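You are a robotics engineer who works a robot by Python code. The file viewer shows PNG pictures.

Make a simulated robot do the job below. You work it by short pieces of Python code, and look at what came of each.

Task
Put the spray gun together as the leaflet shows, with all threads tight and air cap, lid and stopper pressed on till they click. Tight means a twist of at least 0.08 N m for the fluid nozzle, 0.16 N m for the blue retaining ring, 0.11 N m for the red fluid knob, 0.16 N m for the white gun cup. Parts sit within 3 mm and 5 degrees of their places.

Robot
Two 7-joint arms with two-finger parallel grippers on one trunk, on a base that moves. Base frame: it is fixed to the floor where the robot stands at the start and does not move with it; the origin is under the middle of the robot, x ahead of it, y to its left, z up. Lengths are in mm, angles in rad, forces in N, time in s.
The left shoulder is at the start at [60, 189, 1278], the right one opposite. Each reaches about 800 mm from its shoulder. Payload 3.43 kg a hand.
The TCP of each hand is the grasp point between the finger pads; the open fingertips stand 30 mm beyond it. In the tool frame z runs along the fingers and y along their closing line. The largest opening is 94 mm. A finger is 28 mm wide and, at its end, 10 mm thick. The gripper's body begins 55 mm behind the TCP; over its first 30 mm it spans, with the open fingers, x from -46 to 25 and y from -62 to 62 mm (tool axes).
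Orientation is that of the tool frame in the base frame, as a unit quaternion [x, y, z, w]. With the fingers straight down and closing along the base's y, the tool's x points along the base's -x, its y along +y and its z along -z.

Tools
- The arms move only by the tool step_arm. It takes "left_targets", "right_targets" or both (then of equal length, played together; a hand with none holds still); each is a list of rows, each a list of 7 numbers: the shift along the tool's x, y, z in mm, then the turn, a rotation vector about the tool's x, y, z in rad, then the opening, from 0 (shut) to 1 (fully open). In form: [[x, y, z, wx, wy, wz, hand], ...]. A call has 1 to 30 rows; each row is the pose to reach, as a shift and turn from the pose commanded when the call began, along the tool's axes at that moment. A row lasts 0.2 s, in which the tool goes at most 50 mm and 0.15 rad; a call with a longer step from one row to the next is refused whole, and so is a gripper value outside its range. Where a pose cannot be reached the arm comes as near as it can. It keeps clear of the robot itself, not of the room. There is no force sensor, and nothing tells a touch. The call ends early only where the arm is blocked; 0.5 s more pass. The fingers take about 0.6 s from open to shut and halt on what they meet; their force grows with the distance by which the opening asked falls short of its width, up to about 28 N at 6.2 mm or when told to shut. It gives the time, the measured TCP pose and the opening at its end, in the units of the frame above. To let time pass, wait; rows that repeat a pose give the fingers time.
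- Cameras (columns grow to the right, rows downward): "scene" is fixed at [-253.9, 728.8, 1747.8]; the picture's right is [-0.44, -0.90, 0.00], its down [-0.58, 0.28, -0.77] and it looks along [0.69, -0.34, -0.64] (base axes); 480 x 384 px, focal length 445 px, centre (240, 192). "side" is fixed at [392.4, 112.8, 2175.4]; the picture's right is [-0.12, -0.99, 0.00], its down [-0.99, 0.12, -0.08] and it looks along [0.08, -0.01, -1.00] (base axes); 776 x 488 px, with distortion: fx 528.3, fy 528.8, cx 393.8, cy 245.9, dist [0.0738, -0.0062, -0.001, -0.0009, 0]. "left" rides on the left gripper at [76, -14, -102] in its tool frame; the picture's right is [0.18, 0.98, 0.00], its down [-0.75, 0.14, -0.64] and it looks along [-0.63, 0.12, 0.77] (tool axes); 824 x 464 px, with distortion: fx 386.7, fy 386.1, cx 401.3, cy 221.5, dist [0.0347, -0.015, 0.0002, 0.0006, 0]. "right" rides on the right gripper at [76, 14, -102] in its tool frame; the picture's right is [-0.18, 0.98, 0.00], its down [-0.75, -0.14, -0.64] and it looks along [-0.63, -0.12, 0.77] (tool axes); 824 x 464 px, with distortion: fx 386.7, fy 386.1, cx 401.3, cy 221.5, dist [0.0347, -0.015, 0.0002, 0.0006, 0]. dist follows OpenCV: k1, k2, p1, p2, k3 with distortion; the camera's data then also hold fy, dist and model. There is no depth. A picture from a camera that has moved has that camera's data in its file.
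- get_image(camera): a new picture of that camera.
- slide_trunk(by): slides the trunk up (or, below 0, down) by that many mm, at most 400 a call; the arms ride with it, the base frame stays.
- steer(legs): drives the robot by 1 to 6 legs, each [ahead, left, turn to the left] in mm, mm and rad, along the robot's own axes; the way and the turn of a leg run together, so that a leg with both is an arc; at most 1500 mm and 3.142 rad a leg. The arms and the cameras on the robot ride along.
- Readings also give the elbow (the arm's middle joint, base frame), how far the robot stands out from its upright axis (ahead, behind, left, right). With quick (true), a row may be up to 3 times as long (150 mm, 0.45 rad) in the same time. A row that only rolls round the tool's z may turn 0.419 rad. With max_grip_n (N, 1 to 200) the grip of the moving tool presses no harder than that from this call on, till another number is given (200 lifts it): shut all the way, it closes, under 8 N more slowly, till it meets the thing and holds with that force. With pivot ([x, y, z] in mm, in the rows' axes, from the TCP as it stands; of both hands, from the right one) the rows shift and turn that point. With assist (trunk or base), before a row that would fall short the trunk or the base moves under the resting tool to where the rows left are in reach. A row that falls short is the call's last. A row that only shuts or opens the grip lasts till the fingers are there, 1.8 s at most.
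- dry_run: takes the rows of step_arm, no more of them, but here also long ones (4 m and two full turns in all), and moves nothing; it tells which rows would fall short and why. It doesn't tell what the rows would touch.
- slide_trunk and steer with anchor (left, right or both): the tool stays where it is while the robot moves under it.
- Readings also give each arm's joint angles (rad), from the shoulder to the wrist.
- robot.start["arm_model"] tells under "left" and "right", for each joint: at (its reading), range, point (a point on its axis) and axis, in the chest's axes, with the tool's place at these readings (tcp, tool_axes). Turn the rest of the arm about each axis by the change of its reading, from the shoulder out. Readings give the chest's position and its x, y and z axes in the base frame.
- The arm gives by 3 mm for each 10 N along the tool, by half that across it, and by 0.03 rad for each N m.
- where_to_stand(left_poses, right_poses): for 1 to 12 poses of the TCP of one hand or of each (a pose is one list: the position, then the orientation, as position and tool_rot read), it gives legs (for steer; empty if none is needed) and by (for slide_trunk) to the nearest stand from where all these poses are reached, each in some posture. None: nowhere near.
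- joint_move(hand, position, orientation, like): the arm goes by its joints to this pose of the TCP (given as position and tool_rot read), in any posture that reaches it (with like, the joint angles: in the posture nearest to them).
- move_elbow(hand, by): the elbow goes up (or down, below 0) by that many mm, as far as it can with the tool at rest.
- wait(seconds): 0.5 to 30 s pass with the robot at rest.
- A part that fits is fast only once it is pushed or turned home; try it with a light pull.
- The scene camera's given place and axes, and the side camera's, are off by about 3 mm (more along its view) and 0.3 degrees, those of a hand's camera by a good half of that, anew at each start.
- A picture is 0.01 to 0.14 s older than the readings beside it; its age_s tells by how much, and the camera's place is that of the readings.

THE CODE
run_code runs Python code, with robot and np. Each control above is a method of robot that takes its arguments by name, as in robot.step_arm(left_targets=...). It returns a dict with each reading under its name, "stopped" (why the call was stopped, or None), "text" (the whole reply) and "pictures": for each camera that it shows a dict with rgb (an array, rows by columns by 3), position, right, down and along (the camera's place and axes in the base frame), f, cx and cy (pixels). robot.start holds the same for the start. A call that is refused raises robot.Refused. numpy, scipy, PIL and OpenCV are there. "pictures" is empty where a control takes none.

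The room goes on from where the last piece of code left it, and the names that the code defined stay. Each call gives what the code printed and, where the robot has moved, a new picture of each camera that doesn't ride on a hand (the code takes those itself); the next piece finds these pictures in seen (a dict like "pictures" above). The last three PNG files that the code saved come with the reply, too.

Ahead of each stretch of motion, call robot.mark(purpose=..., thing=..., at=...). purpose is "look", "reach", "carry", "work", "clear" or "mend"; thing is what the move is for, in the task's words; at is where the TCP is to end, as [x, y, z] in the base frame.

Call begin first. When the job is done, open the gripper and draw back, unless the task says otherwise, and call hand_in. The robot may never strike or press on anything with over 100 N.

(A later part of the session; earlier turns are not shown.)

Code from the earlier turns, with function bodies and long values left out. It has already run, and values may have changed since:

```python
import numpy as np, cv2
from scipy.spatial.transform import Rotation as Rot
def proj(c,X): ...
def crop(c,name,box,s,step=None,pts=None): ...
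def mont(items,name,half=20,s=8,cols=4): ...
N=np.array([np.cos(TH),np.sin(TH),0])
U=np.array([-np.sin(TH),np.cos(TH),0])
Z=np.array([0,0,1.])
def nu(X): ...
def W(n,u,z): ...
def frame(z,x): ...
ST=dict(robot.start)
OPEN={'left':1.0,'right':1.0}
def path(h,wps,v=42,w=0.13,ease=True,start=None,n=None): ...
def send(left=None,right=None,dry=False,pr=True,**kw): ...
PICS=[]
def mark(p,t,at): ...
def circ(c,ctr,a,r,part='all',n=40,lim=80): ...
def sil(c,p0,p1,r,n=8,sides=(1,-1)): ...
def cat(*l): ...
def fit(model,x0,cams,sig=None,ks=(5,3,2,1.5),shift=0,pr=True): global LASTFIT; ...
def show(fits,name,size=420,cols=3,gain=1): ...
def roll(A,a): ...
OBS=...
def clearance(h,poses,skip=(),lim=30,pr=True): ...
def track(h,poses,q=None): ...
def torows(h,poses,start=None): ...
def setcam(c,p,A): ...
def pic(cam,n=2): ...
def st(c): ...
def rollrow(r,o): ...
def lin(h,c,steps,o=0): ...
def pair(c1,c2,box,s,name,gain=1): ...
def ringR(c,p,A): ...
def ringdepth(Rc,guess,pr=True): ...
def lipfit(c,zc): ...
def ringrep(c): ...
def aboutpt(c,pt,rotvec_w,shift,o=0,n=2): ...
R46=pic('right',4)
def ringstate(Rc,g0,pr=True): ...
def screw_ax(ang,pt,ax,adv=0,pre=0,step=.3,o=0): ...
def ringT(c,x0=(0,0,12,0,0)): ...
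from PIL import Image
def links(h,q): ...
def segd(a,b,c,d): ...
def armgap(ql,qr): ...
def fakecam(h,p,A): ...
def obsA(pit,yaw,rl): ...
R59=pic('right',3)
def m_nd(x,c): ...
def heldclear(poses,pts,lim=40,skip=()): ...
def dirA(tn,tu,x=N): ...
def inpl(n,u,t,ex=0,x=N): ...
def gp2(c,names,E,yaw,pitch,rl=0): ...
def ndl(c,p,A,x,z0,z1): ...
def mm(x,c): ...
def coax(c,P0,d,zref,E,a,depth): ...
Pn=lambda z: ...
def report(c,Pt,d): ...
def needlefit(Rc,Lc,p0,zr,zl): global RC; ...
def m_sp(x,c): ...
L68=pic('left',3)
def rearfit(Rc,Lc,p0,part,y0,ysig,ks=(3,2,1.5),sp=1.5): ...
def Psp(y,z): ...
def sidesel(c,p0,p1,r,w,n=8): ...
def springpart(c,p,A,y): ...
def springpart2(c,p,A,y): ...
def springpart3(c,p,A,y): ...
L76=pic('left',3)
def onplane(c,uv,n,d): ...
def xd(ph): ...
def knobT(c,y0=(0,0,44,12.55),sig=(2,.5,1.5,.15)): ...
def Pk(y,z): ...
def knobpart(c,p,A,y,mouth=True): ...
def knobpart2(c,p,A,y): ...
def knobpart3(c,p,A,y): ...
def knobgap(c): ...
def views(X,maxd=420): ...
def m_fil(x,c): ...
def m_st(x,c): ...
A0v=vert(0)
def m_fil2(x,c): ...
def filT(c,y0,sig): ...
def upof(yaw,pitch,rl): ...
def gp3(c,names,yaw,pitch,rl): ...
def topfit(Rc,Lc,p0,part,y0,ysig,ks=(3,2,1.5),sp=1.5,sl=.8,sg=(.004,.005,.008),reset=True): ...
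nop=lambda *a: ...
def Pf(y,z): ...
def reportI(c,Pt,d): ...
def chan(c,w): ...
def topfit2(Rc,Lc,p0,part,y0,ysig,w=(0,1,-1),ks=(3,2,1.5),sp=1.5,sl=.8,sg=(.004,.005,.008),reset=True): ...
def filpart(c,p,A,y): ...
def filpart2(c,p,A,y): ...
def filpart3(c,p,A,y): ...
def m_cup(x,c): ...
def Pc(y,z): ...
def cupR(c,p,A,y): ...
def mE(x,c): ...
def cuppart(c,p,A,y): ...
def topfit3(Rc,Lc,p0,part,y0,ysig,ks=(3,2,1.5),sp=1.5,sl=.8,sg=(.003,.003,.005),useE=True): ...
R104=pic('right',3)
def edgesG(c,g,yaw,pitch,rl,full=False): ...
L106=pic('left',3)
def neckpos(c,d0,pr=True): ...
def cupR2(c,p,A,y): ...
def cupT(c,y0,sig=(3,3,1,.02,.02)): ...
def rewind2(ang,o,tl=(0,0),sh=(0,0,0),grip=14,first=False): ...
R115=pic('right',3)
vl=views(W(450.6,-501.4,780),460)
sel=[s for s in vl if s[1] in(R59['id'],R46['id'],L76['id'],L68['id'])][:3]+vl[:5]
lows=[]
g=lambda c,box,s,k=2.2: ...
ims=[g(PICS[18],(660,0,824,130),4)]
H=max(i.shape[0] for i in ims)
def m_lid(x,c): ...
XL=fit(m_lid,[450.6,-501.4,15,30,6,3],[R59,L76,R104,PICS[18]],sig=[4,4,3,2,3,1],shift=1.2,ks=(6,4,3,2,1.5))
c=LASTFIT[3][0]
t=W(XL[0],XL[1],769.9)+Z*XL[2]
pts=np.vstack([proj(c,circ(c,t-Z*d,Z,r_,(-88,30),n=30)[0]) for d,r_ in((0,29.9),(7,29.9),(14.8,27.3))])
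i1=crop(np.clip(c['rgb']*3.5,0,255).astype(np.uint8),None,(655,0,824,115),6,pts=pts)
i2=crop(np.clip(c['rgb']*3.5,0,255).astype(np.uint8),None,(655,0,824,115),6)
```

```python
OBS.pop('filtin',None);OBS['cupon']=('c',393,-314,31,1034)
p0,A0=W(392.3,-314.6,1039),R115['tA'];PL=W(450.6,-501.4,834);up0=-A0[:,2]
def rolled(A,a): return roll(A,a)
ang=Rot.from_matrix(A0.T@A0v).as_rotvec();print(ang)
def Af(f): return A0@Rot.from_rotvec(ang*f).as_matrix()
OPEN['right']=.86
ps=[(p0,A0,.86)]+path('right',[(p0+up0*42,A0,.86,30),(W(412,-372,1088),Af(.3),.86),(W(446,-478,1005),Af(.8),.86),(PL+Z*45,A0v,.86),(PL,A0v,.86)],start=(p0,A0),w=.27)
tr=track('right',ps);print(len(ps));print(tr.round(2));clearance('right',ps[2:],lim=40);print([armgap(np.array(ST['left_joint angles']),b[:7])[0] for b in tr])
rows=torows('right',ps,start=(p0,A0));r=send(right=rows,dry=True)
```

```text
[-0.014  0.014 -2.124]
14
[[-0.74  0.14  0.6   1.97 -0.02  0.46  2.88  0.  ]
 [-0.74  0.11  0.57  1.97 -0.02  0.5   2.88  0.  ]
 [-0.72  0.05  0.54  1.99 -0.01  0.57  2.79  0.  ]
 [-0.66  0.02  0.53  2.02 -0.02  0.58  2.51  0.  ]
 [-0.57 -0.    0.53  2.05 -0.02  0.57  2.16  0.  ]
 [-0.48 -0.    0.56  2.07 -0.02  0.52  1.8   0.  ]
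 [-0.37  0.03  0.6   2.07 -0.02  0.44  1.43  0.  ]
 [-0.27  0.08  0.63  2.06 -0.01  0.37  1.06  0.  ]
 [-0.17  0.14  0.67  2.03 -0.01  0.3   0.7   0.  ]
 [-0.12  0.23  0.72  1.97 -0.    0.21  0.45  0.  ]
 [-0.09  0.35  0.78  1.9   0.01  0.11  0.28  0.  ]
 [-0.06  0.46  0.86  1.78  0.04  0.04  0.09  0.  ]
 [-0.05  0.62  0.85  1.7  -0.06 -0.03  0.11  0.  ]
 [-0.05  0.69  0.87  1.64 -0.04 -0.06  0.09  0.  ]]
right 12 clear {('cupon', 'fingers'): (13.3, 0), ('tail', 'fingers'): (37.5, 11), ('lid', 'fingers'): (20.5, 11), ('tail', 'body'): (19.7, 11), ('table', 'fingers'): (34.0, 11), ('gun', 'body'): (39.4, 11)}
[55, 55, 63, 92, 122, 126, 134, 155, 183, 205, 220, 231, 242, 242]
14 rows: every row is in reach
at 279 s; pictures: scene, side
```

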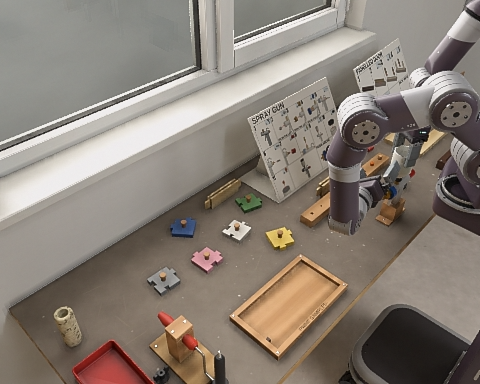

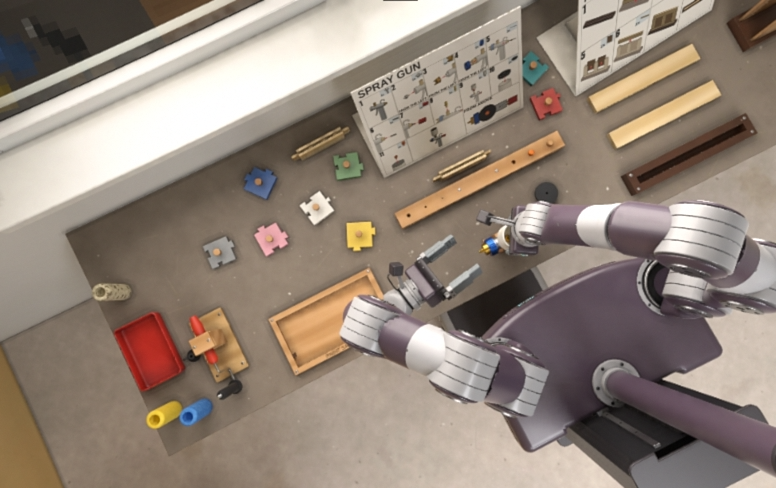

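```python
mark('clear','white gun cup',p0+up0*46)
r=send(right=[[0,0,0,0,0,0,.86],[0,0,-20,0,0,0,.86],[0,0,-46,0,0,0,.86]],pr=False)
R116=pic('right',3);L116=pic('left',3);neckpos(L116,9.2)
s0=(p0+up0*46,A0)
def mk(w): return torows('right',path('right',[(W(412,-372,1092),Af(.3),.86),(W(446,-478,1005),Af(.8),.86),(PL+Z*45,A0v,.86),(PL,A0v,.86)],start=s0,w=w),start=s0)
mark('reach','lid',PL-Z*26)
try: r=send(right=mk(.27))
except robot.Refused as ex: print(ex);r=send(right=mk(.135))
R117=pic('right',3);print(nu(R117['tp']),[nu(a).round(3) for a in R117['tA'].T])
XL2=fit(m_lid,[450.6,-501.4,14.8,29.9,9,3.2],[R117],sig=[4,4,.5,.3,1,.3],ks=(7,5,3,2,1.5));show(LASTFIT,'f.png',700,gain=1.5)
Image.fromarray(np.vstack([R117['rgb'],L116['rgb']])).save('a.png')
```

```text
gun shift n,z [1.73 0.87] neck depth 9.31 neck n -0.45
row 2 steps farther than a row can; nothing moved
t 284.8 stopped None
  left [ 402.037 -174.027 1027.7  ] w 92.3 q [ 0.709  0.752  0.913  1.63  -2.108 -1.541 -2.642]
  right [ 448.504 -501.834  833.5  ] w 80.4 q [-0.054  0.723  0.829  1.674 -0.059 -0.087  0.124]
  ! right joints allow a turn about the tool's z of: [5.76, -5.934]
[ 448.439 -501.279  833.141] [array([-1.   ,  0.009, -0.001]), array([0.009, 1.   , 0.005]), array([ 0.001,  0.005, -1.   ])]
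fit [ 450.124 -501.282   14.803   29.904    9.099    3.251] rms 0.33 n ['87/96']
at 285 s; pictures: scene, side, f.png, a.png
```

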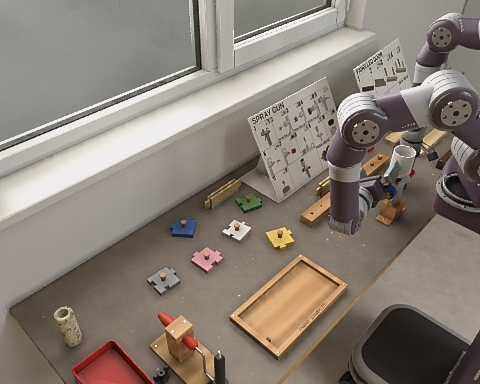

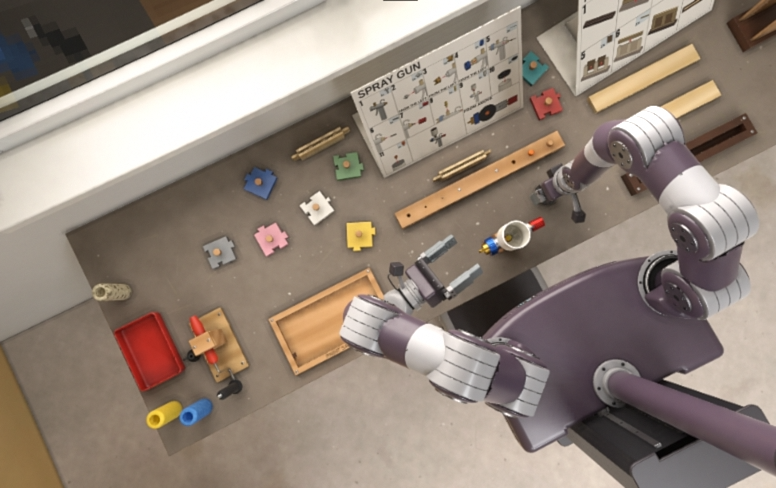

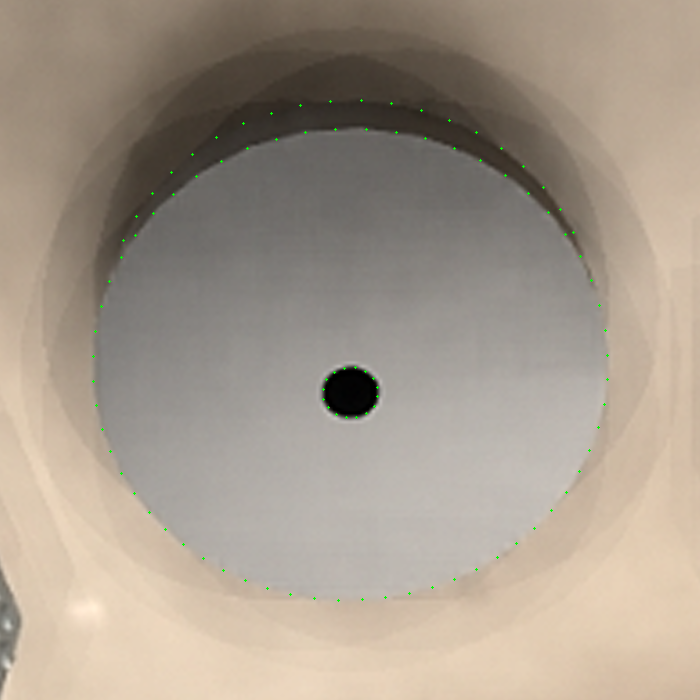

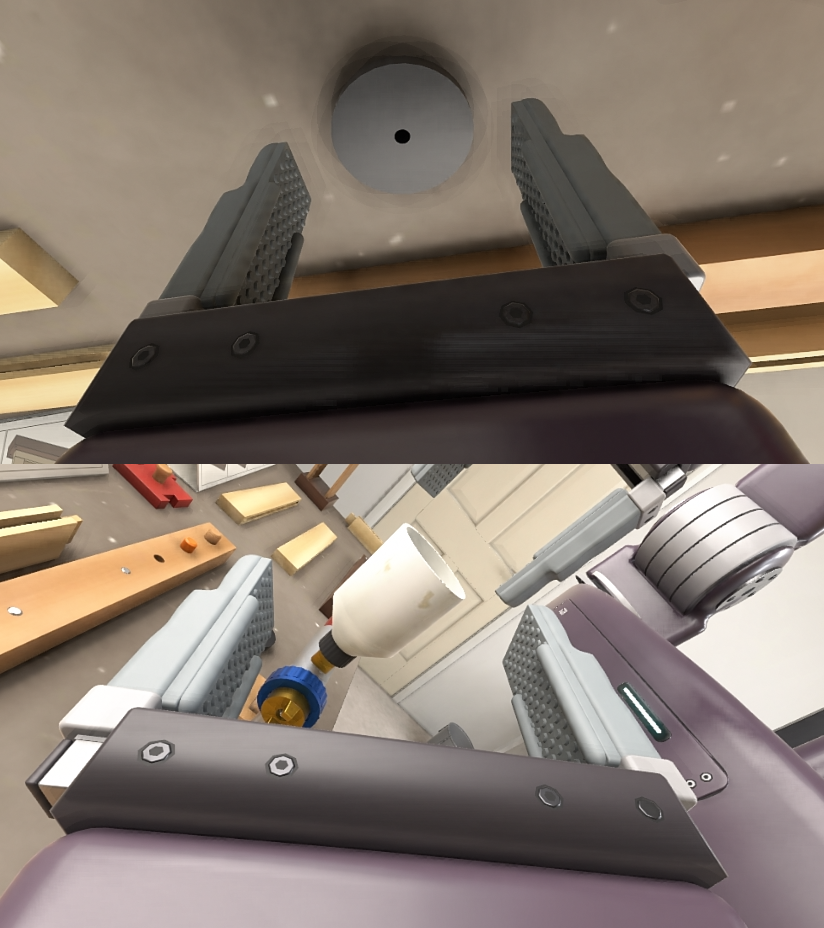

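```python
PG=W(449.8,-501.3,808.2)
ps=[(PG+Z*10,A0v,.82),(PG,A0v,.78)]
rows=torows('right',ps,start=st(R117));rows.append(rollrow(rows[-1],0))
r=send(right=rows,max_grip_n=26)
R118=pic('right',3);print(nu(R118['tp']),[nu(a).round(3) for a in R118['tA'].T])
def lidpart(c,p,A,y):
    t=p+A@np.array(y[:3]);a=A@np.array([y[3],y[4],1.]);a/=np.linalg.norm(a)
    if c['cam']=='right': return [circ(c,t,a,29.9,(-70,55),n=40),circ(c,t,a,29.9,(125,225),n=40),circ(c,t,a,3.23,'all',n=16),circ(c,t+a*9,a,29.9,(-50,45),n=30)]
def lidT(c,y0,sig=(3,1,2,.01,.01)):
    y=fit(lambda y,c:cat(*lidpart(c,*st(c),y)),y0,[c],sig=sig,ks=(6,4,3,2,1.5));show(LASTFIT,'f.png',700,gain=1.5);return y
yl=lidT(R118,[0,0,23.5,0,0],(3,1,1.5,.004,.004))
```

```text
t 286.5 stopped None
  left [ 401.978 -173.898 1027.7  ] w 92.3 q [ 0.709  0.752  0.913  1.63  -2.108 -1.541 -2.642]
  right [ 449.871 -499.566  809.4  ] w 57.6 q [-0.056  0.817  0.824  1.604 -0.023 -0.101  0.08 ]
  ! right joints allow a turn about the tool's z of: [5.76, -5.934]
[ 450.468 -500.692  808.867] [array([-1.   , -0.001,  0.002]), array([-0.001,  1.   ,  0.002]), array([-0.002,  0.002, -1.   ])]
fit [-0.485  0.015 23.532 -0.    -0.   ] rms 0.35 n ['63/71']
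at 287 s; pictures: scene, side, f.png
```

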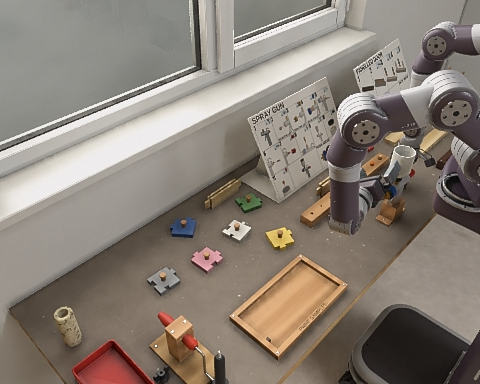

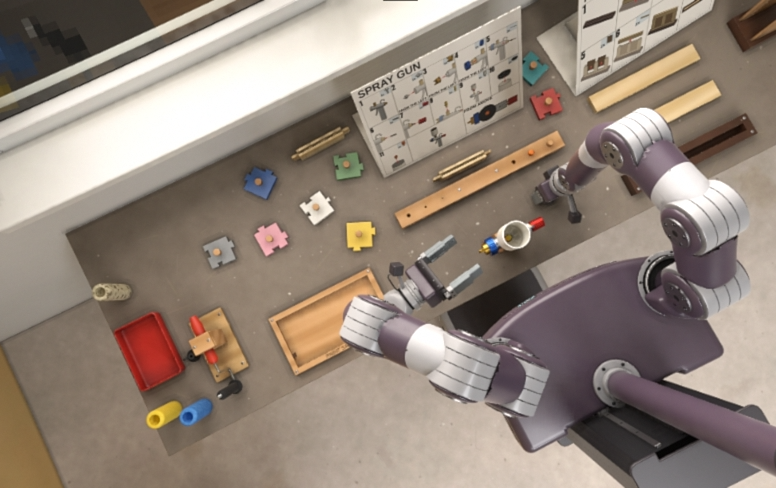

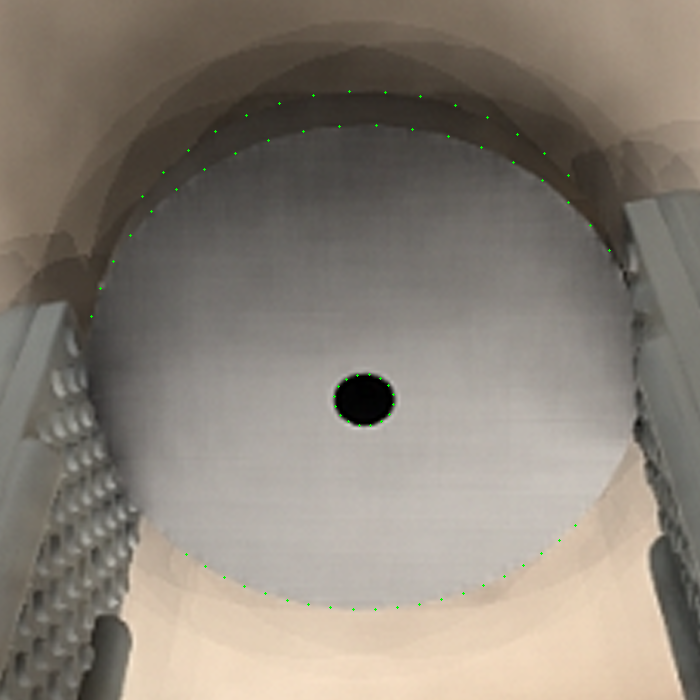

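```python
def cupW(c,T,a,mode):
    if mode=='Rfull': return [circ(c,T,a,30.33,(-150,150),n=60),circ(c,T,a,27.72,(-150,150),n=60),circ(c,T-a*63.6,a,30.33,(-70,70)),sil(c,T-a*25,T-a*60,30.33,6)]
    if mode=='Lfull': return [circ(c,T,a,30.33,'all',n=40),sil(c,T-a*5,T-a*60,30.33,10),circ(c,T-a*99,a,13.18,(-75,75),n=20),sil(c,T-a*99,T-a*90,13.18,4)]
    if mode=='L': return [circ(c,T,a,30.33,(-80,80),n=40),sil(c,T-a*3,T-a*60,30.33,10),circ(c,T-a*99,a,13.18,(-75,75),n=20),sil(c,T-a*99,T-a*90,13.18,4)]
    if mode=='R': return [circ(c,T,a,30.33,(-60,50),n=40),circ(c,T-a*63.6,a,30.33,(-70,70)),sil(c,T-a*28,T-a*60,30.33,6)]
def axZ(sn,su): a=Z+N*sn+U*su;return a/np.linalg.norm(a)
setcam(L116,L106['tp'],L106['tA'])
def m(x,c):
    X,T=cat(*cupW(c,W(*x[:3]),axZ(x[3],x[4]),'Rfull' if c['cam']=='right' else 'Lfull'));return (X-W(*x[5:8]) if c['cam']=='right' else X),T
x=fit(m,[395,-316,1033,.01,.008,0,0,0],[R116,L116],sig=[4,4,2,.02,.02,1.5,1.5,1.5],ks=(9,6,4,3,2,1.5));show(LASTFIT,'f.png',600)
CT=W(*x[:3]);aC=axZ(x[3],x[4]);CS=list(x[3:5]);CTr=CT-W(*x[5:8])
OBS.pop('lid',None);p0,A0=st(R118);AC=frame(-aC,-N);PP=CTr+aC*(38.3+11)-N*.5
wps=[(p0+Z*50,A0,0,36),(W(447,-482,1000),A0v,0),(W(420,-395,1098),AC,0),(PP+Z*10,AC,0),(PP,AC,0,20)]
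ps=path('right',wps,start=(p0,A0));tr=track('right',ps);print(len(ps));print(tr.round(2)[[0,1,2,3,4,-1]])
clearance('right',ps[1:],lim=40);heldclear(ps[1:],np.array([[30*np.cos(t),30*np.sin(t),38] for t in np.arange(0,6.3,.4)]),45)
rows=torows('right',ps,start=(p0,A0));r=send(right=rows,dry=True)
if 'every row' in r['text']:
    mark('carry','lid',CTr+aC*32.5);r=send(right=rows)
    R119=pic('right',3);L119=pic('left',3);print(nu(R119['tp']),nu(PP))
    Image.fromarray(np.hstack([crop(R119['rgb'],None,(300,5,510,240),3),crop(L119['rgb'],None,(300,0,535,235),3)])).save('a.png')
```

```text
fit [ 393.954 -316.129 1033.807   -0.001    0.006   -0.027    0.665    0.306] rms 0.55 n ['79/92', '72/78'] 
12
[[-0.06  0.76  0.82  1.65 -0.04 -0.08  0.1   0.  ]
 [-0.06  0.65  0.78  1.76 -0.07 -0.05  0.13  0.  ]
 [-0.08  0.59  0.64  1.93 -0.13 -0.02  0.21  0.  ]
 [-0.1   0.45  0.62  2.    0.04  0.06  0.06  0.  ]
 [-0.12  0.34  0.56  2.07  0.01  0.16  0.11  0.  ]
 [-0.74  0.14  0.37  2.09 -0.01  0.54  0.75  0.  ]]
right 11 clear {('tail', 'body'): (26.8, 0), ('cupon', 'fingers'): (18.7, 10)}
held {'cupon': (10.6, 10)}
12 rows: every row is in reach
t 289.4 stopped None
  left [ 402.037 -174.027 1027.7  ] w 92.3 q [ 0.707  0.737  0.911  1.644 -2.107 -1.543 -2.639]
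  right [ 394.266 -315.334 1081.8  ] w 57.1 q [-0.74   0.052  0.511  1.995 -0.009  0.588  0.75 ]
  ! right joints allow a turn about the tool's z of: [2.094, -3.665]
[ 394.101 -316.177 1081.248] [ 393.412 -316.49  1082.8  ]
at 289 s; pictures: scene, side, f.png, a.png
```

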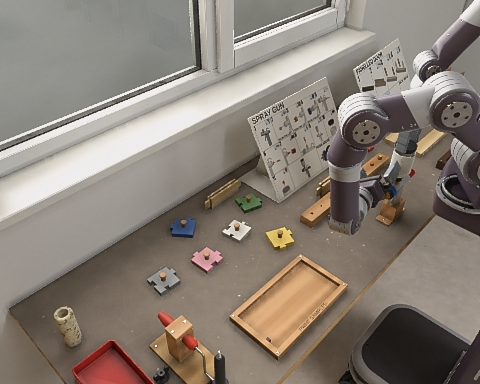

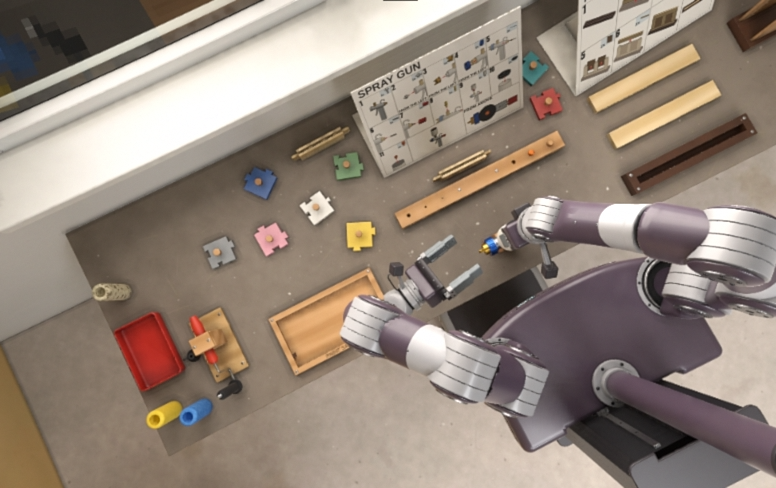

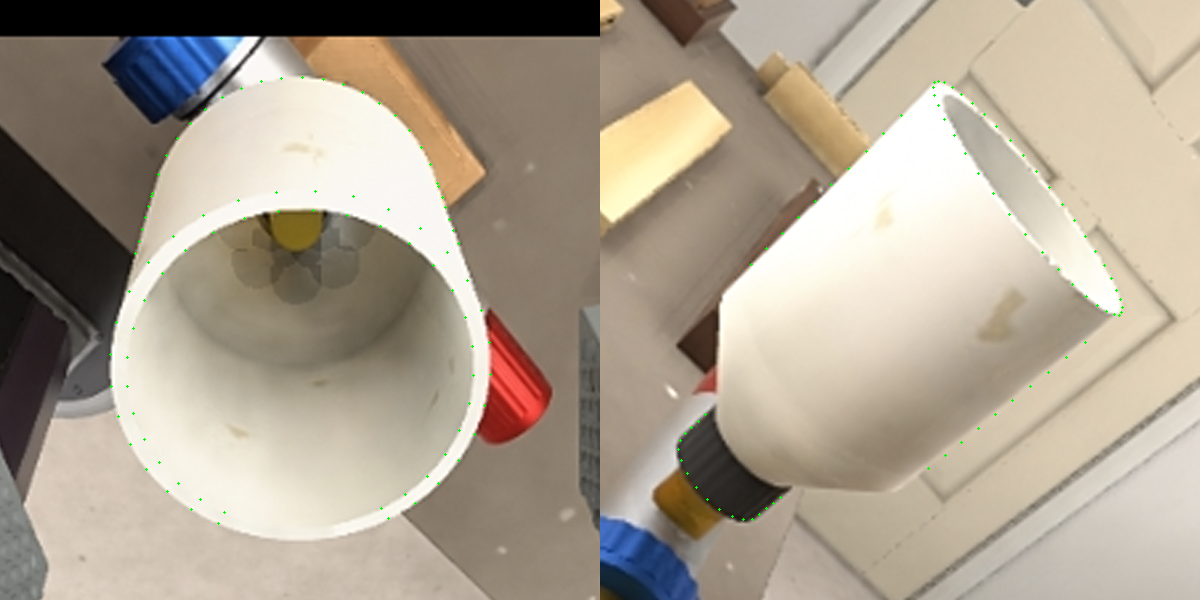

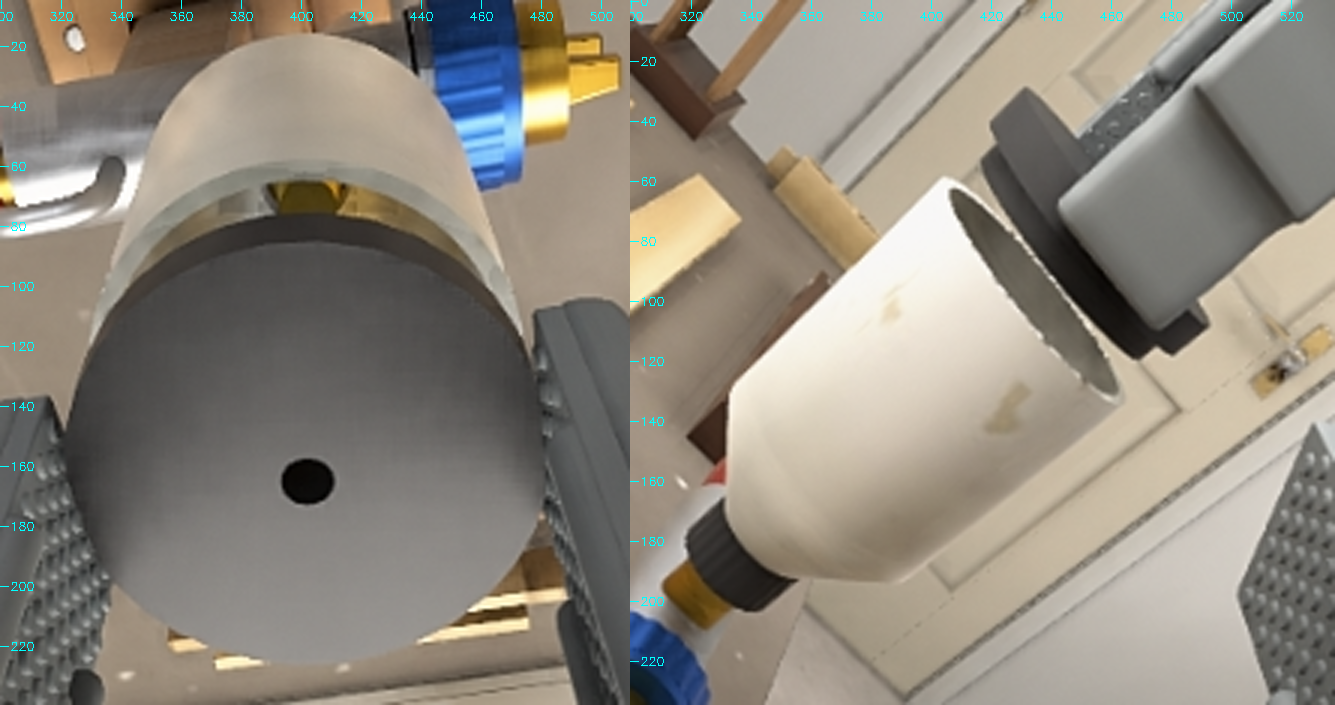

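```python
import inspect
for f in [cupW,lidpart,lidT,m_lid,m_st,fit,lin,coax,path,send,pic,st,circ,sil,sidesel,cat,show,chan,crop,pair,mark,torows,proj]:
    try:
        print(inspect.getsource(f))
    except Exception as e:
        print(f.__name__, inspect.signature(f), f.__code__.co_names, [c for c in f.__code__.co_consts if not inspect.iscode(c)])
print(R119.keys()); print(R119['tp'],nu(R119['tp'])); print(yl,CT,CTr,aC)
from PIL import Image
Image.fromarray(R119['rgb']).save('r.png'); Image.fromarray(L119['rgb']).save('l.png')
```

```text
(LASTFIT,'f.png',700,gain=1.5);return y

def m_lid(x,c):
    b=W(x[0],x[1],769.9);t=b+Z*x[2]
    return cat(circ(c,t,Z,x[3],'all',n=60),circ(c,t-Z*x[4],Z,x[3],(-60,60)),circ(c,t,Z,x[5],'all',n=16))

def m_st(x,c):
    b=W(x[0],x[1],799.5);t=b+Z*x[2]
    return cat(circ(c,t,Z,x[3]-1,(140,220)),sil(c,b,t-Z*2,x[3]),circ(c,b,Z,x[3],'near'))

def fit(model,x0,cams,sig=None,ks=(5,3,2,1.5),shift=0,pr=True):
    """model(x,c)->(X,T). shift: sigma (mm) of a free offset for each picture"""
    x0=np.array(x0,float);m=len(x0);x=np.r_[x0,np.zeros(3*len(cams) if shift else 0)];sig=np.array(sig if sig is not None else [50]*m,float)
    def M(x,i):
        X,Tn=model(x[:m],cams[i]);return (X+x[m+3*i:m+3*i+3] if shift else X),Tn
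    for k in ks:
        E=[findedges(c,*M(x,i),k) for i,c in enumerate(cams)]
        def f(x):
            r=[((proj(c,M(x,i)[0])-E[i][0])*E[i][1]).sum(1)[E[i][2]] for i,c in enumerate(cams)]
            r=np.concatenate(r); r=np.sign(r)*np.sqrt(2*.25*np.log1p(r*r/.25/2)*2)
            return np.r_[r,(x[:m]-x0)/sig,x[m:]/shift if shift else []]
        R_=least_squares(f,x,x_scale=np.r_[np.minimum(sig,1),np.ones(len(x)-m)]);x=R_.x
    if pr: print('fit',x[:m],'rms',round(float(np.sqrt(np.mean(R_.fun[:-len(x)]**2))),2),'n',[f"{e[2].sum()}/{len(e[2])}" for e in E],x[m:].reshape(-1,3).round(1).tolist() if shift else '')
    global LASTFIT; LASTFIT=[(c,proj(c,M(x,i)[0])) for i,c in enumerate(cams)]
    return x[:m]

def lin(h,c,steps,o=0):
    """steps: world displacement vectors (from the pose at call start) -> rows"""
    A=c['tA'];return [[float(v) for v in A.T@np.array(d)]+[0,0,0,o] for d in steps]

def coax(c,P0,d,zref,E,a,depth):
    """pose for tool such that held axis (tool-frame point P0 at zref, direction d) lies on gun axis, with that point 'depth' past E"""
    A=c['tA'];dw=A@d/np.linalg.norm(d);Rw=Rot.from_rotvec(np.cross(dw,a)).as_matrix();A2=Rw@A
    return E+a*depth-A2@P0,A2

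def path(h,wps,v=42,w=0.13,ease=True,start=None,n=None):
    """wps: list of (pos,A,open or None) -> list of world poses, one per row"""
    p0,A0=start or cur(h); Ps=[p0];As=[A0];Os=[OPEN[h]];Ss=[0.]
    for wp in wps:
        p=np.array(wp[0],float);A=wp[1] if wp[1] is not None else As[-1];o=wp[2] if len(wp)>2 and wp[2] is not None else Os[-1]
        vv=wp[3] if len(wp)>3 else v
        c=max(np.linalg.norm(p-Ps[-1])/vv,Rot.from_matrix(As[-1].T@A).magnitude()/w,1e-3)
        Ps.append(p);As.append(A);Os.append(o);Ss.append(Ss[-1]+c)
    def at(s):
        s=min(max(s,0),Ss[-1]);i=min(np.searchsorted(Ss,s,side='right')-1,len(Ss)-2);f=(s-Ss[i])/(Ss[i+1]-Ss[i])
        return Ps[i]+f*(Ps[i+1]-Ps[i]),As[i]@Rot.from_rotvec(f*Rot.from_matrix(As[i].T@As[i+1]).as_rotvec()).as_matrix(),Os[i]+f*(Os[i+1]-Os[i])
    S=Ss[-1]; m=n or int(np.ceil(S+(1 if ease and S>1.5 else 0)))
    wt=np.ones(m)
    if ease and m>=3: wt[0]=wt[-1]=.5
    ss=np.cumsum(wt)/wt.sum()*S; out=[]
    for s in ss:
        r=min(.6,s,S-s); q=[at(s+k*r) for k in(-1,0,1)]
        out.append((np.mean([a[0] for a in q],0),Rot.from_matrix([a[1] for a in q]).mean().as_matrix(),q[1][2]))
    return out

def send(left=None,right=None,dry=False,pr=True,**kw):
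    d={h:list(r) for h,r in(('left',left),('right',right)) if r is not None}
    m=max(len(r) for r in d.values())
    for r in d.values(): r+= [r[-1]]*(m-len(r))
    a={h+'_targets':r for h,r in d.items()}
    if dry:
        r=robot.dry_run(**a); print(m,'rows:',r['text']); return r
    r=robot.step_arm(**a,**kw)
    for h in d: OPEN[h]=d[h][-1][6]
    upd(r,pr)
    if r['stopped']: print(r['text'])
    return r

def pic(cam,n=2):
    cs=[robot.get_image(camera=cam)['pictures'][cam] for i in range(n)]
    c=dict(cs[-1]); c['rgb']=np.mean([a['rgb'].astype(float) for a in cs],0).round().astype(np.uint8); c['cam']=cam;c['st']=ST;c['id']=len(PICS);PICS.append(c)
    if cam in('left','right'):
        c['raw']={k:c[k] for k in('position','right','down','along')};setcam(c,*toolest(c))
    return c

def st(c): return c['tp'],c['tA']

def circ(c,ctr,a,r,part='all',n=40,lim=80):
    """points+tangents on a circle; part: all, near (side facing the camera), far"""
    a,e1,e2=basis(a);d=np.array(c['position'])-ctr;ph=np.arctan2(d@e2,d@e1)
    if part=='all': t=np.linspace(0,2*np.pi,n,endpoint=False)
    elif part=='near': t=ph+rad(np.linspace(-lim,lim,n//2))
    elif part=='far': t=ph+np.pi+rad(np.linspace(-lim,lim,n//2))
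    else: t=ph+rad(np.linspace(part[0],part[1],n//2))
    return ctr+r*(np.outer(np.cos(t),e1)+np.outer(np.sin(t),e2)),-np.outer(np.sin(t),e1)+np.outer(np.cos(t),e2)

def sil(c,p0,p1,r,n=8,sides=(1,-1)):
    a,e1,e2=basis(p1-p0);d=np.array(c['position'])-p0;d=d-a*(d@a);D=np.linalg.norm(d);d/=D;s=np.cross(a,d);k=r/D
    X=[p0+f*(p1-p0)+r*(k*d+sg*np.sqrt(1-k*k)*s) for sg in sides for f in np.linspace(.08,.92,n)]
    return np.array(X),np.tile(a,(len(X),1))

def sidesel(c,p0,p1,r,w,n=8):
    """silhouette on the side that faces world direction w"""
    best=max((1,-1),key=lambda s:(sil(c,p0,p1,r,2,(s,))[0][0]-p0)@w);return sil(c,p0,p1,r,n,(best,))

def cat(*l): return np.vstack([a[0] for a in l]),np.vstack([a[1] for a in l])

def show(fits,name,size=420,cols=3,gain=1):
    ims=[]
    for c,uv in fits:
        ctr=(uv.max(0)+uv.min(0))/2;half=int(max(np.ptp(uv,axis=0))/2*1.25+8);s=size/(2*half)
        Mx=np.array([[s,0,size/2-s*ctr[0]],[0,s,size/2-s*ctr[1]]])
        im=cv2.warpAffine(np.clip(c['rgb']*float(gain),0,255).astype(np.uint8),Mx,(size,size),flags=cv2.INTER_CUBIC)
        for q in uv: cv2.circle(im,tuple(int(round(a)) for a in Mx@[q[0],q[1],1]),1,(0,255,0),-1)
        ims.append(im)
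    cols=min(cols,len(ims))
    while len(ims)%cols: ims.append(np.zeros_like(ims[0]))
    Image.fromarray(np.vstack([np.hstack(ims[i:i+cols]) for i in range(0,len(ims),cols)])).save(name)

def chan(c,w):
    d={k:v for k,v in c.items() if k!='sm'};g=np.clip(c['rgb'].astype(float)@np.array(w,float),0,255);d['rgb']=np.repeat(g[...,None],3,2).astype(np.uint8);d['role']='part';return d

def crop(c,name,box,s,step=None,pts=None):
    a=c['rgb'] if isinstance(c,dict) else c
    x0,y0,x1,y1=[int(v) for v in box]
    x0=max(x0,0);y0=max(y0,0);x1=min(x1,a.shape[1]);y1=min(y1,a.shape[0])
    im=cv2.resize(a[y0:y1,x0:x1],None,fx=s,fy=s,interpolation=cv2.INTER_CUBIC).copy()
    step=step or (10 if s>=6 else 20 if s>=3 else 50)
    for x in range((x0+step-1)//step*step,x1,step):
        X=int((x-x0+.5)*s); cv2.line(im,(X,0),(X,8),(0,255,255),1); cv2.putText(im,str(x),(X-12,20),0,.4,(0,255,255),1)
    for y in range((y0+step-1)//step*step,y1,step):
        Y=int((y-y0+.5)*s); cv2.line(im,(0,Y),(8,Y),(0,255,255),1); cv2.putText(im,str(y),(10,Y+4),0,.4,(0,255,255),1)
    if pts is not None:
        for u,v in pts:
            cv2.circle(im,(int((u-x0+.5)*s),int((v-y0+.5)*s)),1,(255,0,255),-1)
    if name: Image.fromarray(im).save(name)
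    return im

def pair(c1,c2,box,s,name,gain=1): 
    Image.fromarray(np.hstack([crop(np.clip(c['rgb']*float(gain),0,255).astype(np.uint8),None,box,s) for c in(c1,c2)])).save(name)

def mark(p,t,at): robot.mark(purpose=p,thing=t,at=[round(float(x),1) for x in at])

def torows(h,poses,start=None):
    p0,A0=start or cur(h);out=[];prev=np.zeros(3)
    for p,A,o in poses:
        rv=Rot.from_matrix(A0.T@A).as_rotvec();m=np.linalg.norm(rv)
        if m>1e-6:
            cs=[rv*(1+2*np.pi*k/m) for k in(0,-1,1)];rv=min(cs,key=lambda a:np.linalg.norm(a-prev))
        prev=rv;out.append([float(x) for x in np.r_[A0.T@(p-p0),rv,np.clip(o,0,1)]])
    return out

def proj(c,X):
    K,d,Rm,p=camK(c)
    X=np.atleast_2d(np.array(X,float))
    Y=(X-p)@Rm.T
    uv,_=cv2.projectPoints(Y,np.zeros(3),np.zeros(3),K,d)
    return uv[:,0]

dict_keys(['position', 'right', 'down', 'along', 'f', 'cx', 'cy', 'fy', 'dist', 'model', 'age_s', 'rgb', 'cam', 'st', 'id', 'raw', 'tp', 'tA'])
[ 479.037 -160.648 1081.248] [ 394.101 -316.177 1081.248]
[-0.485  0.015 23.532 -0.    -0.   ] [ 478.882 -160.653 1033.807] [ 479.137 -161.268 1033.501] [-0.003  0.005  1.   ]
at 289 s; pictures: r.png, l.png
```

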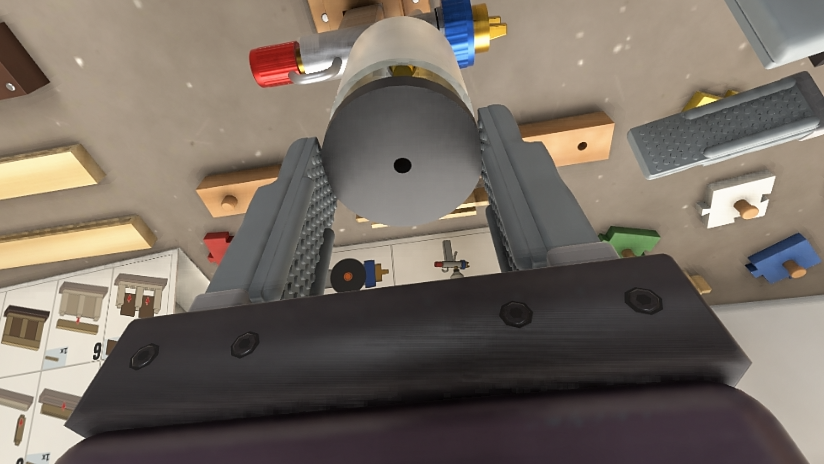

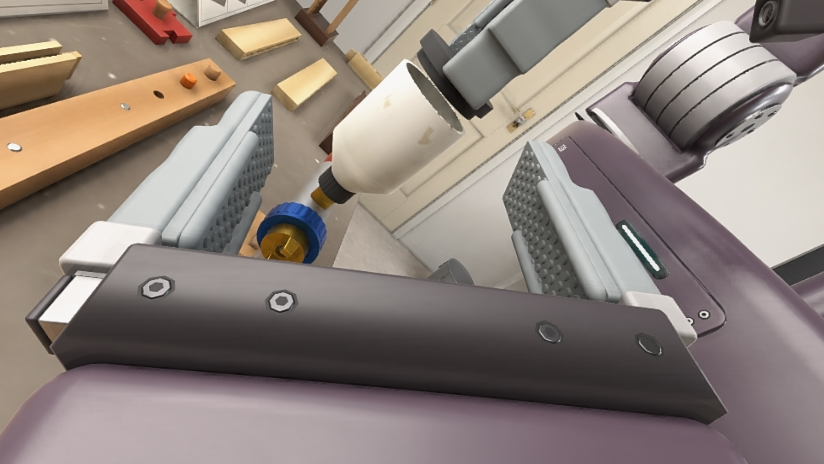

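```python
crop(L119,'l.png',(370,10,520,160),6); crop(R119,'r.png',(310,0,500,240),4)
```

```text
at 289 s; pictures: l.png, r.png
```

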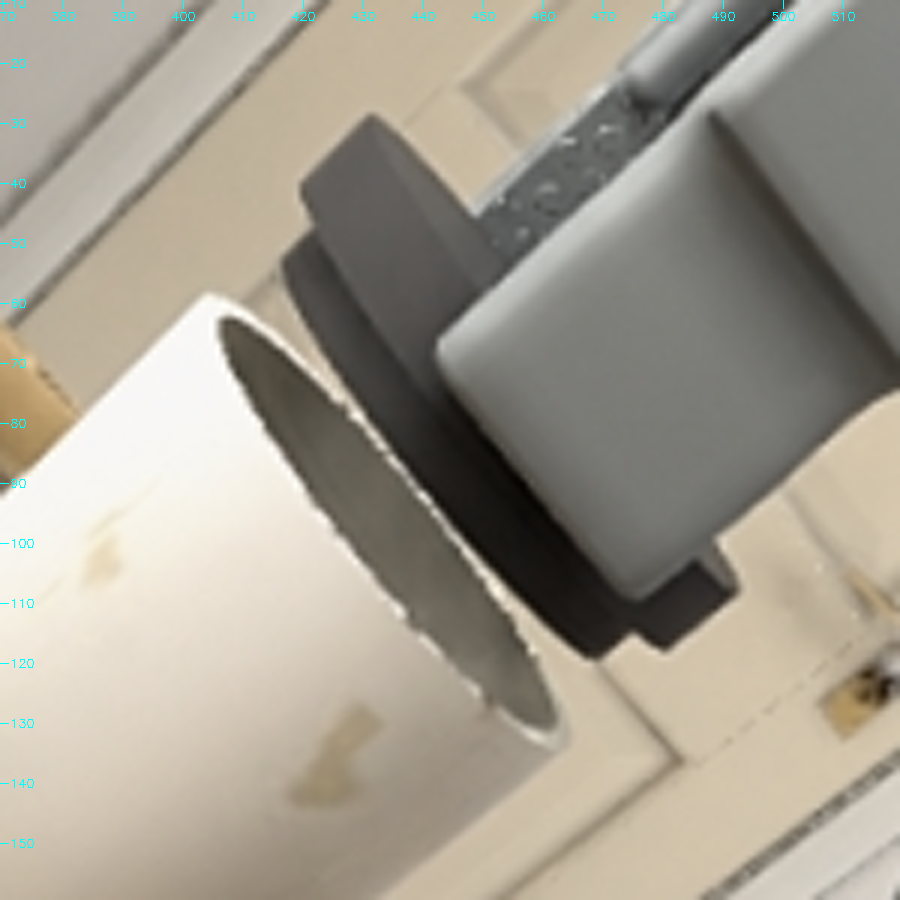

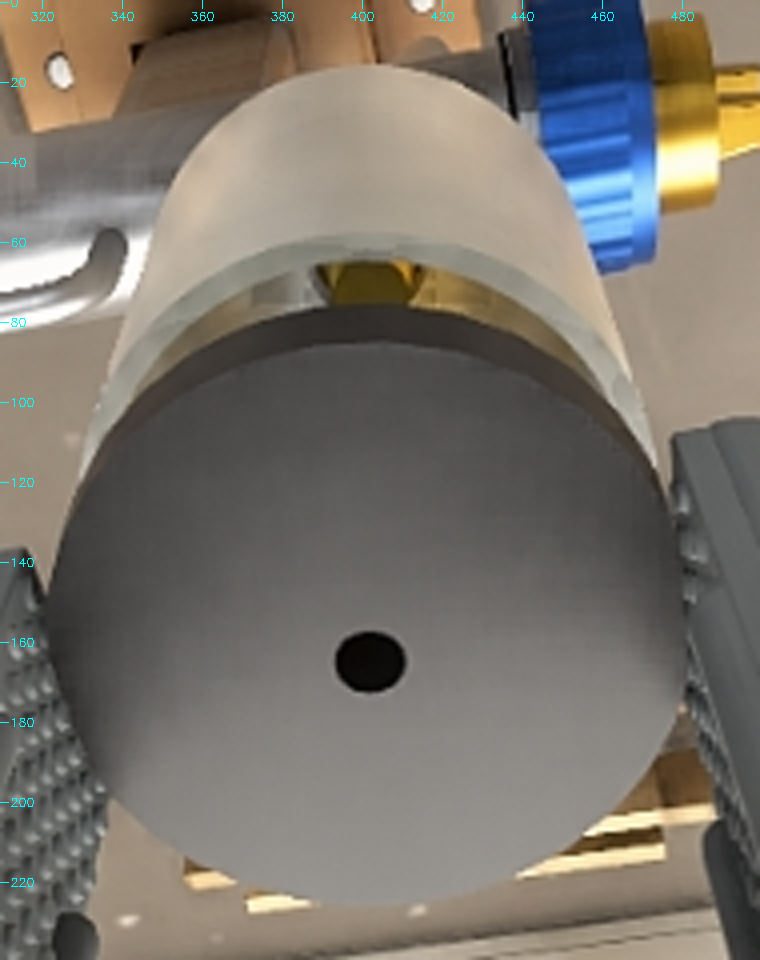

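```python
yl=lidT(R119,yl)
def lidL(c,t,a,rp=27.0,hp=5.8,r=29.9):  # t top centre, a up
    return [circ(c,t-a*(9+hp),a,rp,(-85,85),n=50),sil(c,t-a*9.5,t-a*(8.5+hp),rp,4),sil(c,t-a*.5,t-a*8.5,r,5),circ(c,t-a*9,a,r,(-85,-35),n=12),circ(c,t-a*9,a,r,(50,85),n=12)]
p,A=st(R119); tl=p+A@yl[:3]; print('lid top (right)',nu(tl), 'axis',nu(-A[:,2])-nu(np.zeros(3)))
xc=fit(lambda x,c:cat(*cupW(c,W(*x[:3]),aC,'Lfull')),nu(CT),[L119],sig=[3,3,3]);F1=LASTFIT
xr=fit(lambda x,c:cat(*cupW(c,W(*x[:3]),aC,'R'),circ(c,W(*x[:3]),aC,27.72,(-50,45),n=30)),nu(CTr),[R119],sig=[3,3,.3]);F2=LASTFIT
xl=fit(lambda x,c:cat(*lidL(c,W(*x[:3]),-A[:,2],x[3],x[4])),np.r_[nu(tl),27,5.8],[L119],sig=[3,1,3,1,1]);F3=LASTFIT
show(F1+F2+F3,'f.png',600)
```

```text
fit [-0.618  0.008 23.67  -0.003 -0.   ] rms 0.37 n ['64/71'] 
lid top (right) [ 394.704 -316.377 1057.578] axis [0.001 0.009 1.   ]
fit [ 394.305 -319.621 1035.981] rms 0.64 n ['62/78'] 
fit [ 394.034 -316.565 1033.404] rms 0.38 n ['65/67'] 
fit [ 395.893 -316.34  1059.339   26.109    5.937] rms 0.19 n ['53/55']
at 289 s; pictures: f.png
```

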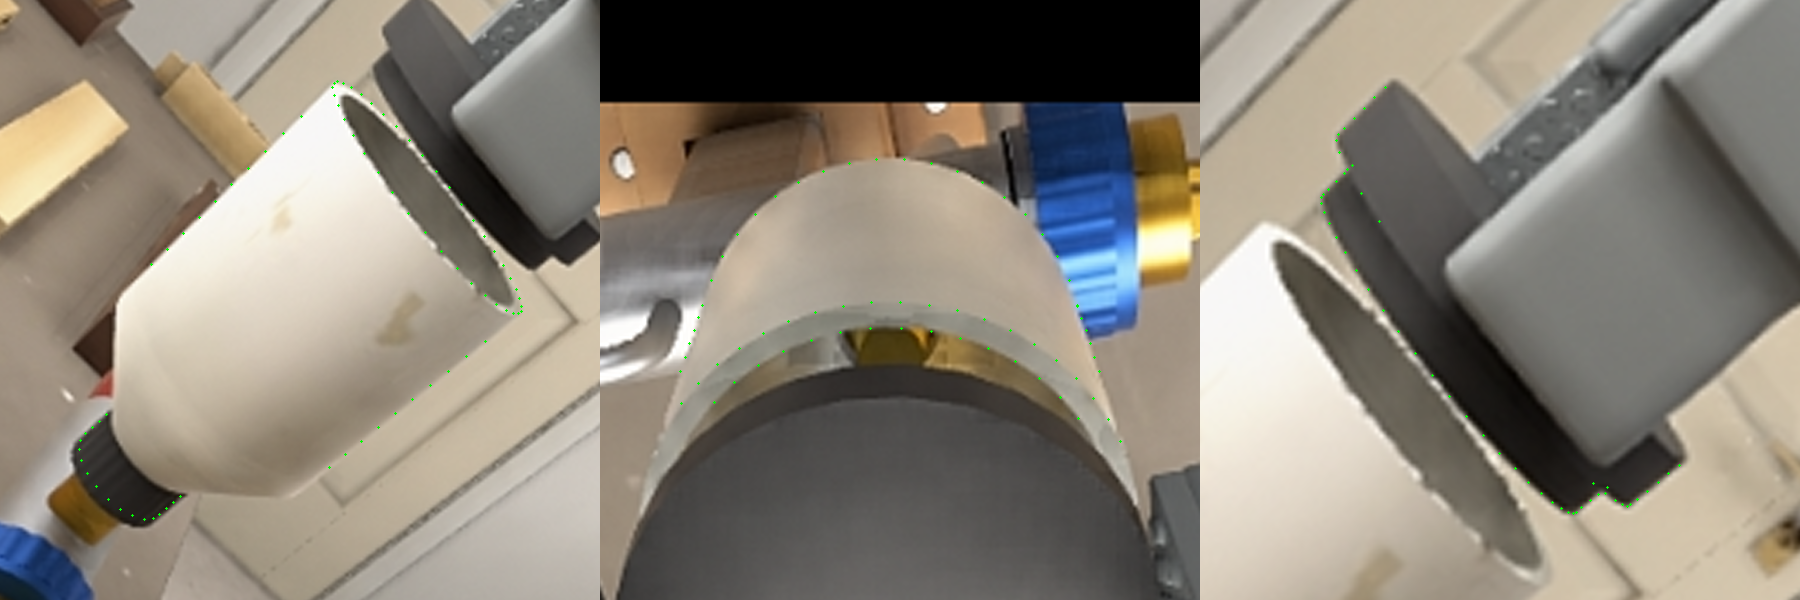

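```python
print(nu(L119['tp']),nu(L106['tp']),Rot.from_matrix(L119['tA']@L106['tA'].T).as_rotvec())
setcam(L119,L106['tp'],L106['tA'])
def cupL(c,T,a,ri=27.72,full=True):
    return [circ(c,T,a,ri,'all' if full else (-85,85),n=60),sil(c,T-a*3,T-a*60,30.33,10),circ(c,T-a*99,a,13.18,(-75,75),n=20),sil(c,T-a*99,T-a*90,13.18,4)]
xc=fit(lambda x,c:cat(*cupL(c,W(*x[:3]),axZ(x[3],x[4]),x[5])),np.r_[nu(CT),CS,27.72],[L119],sig=[3,1,3,.01,.003,.5]);F1=LASTFIT
xl=fit(lambda x,c:cat(*lidL(c,W(*x[:3]),-A[:,2],x[3],x[4])),np.r_[nu(tl),26.5,5.8],[L119],sig=[3,1,3,1,1]);F3=LASTFIT
show(F1+F3,'f.png',800)
```

```text
[ 402.713 -174.595 1028.235] [ 402.231 -174.977 1025.765] [ 0.    -0.002  0.001]
fit [ 394.105 -315.352 1033.603   -0.       0.005   27.23 ] rms 0.55 n ['92/98'] 
fit [ 395.376 -316.476 1056.814   26.079    5.936] rms 0.17 n ['53/55']
at 289 s; pictures: f.png
```

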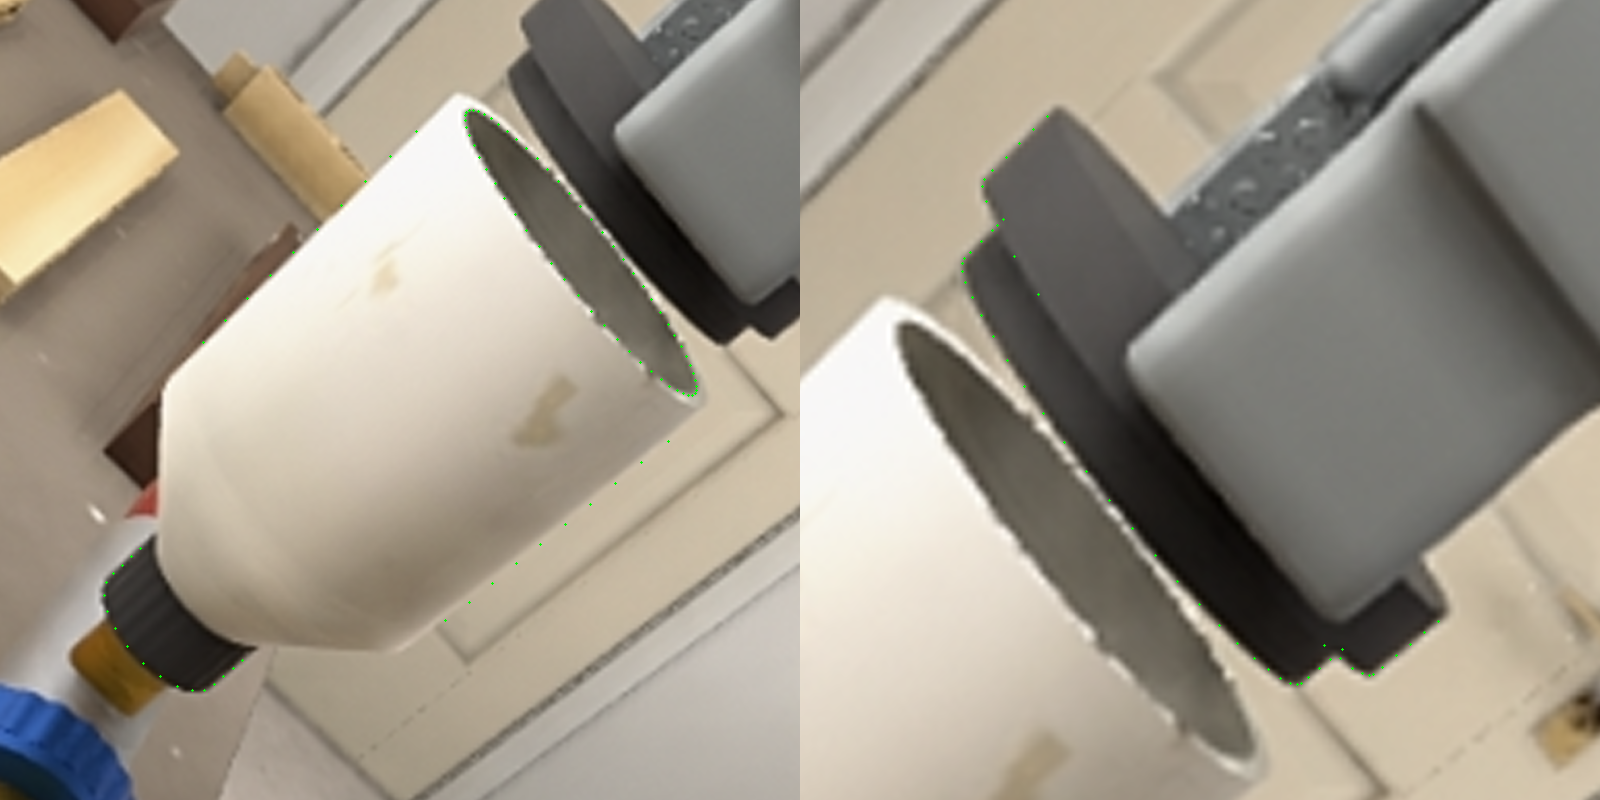

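```python
def cupLR(c,T,a,ro,ri,full=True):
    if c['cam']=='left': return [circ(c,T,a,ri,'all' if full else (-85,85),n=60),sil(c,T-a*3,T-a*60,ro,14)]
    return [circ(c,T,a,ro,(-60,50),n=40),circ(c,T,a,ri,(-50,45),n=30),circ(c,T-a*63.6,a,ro,(-70,70)),sil(c,T-a*28,T-a*60,ro,6)]
xc=fit(lambda x,c:cat(*cupLR(c,W(*x[:3]),axZ(x[3],x[4]),x[5],x[6])),np.r_[nu(CT),CS,29.5,27.3],[L119],sig=[3,.3,3,.02,.003,1,.5],ks=(3,2,1.5));F1=LASTFIT
xj=fit(lambda x,c:cat(*cupLR(c,W(*x[:3]),axZ(x[3],x[4]),x[5],x[6])),np.r_[nu(CT),CS,29.5,27.3],[L119,R119],sig=[3,3,3,.02,.02,1,.5],ks=(3,2,1.5),shift=.5);F2=LASTFIT
show(F1+F2,'f.png',640)
```

```text
fit [ 394.254 -316.129 1033.519   -0.002    0.007   29.803   27.216] rms 0.48 n ['86/88'] 
fit [ 393.84  -316.558 1033.654    0.       0.009   29.921   27.379] rms 0.44 n ['87/88', '67/67'] [[0.4, -0.1, -0.2], [-0.4, 0.0, 0.2]]
at 289 s; pictures: f.png
```

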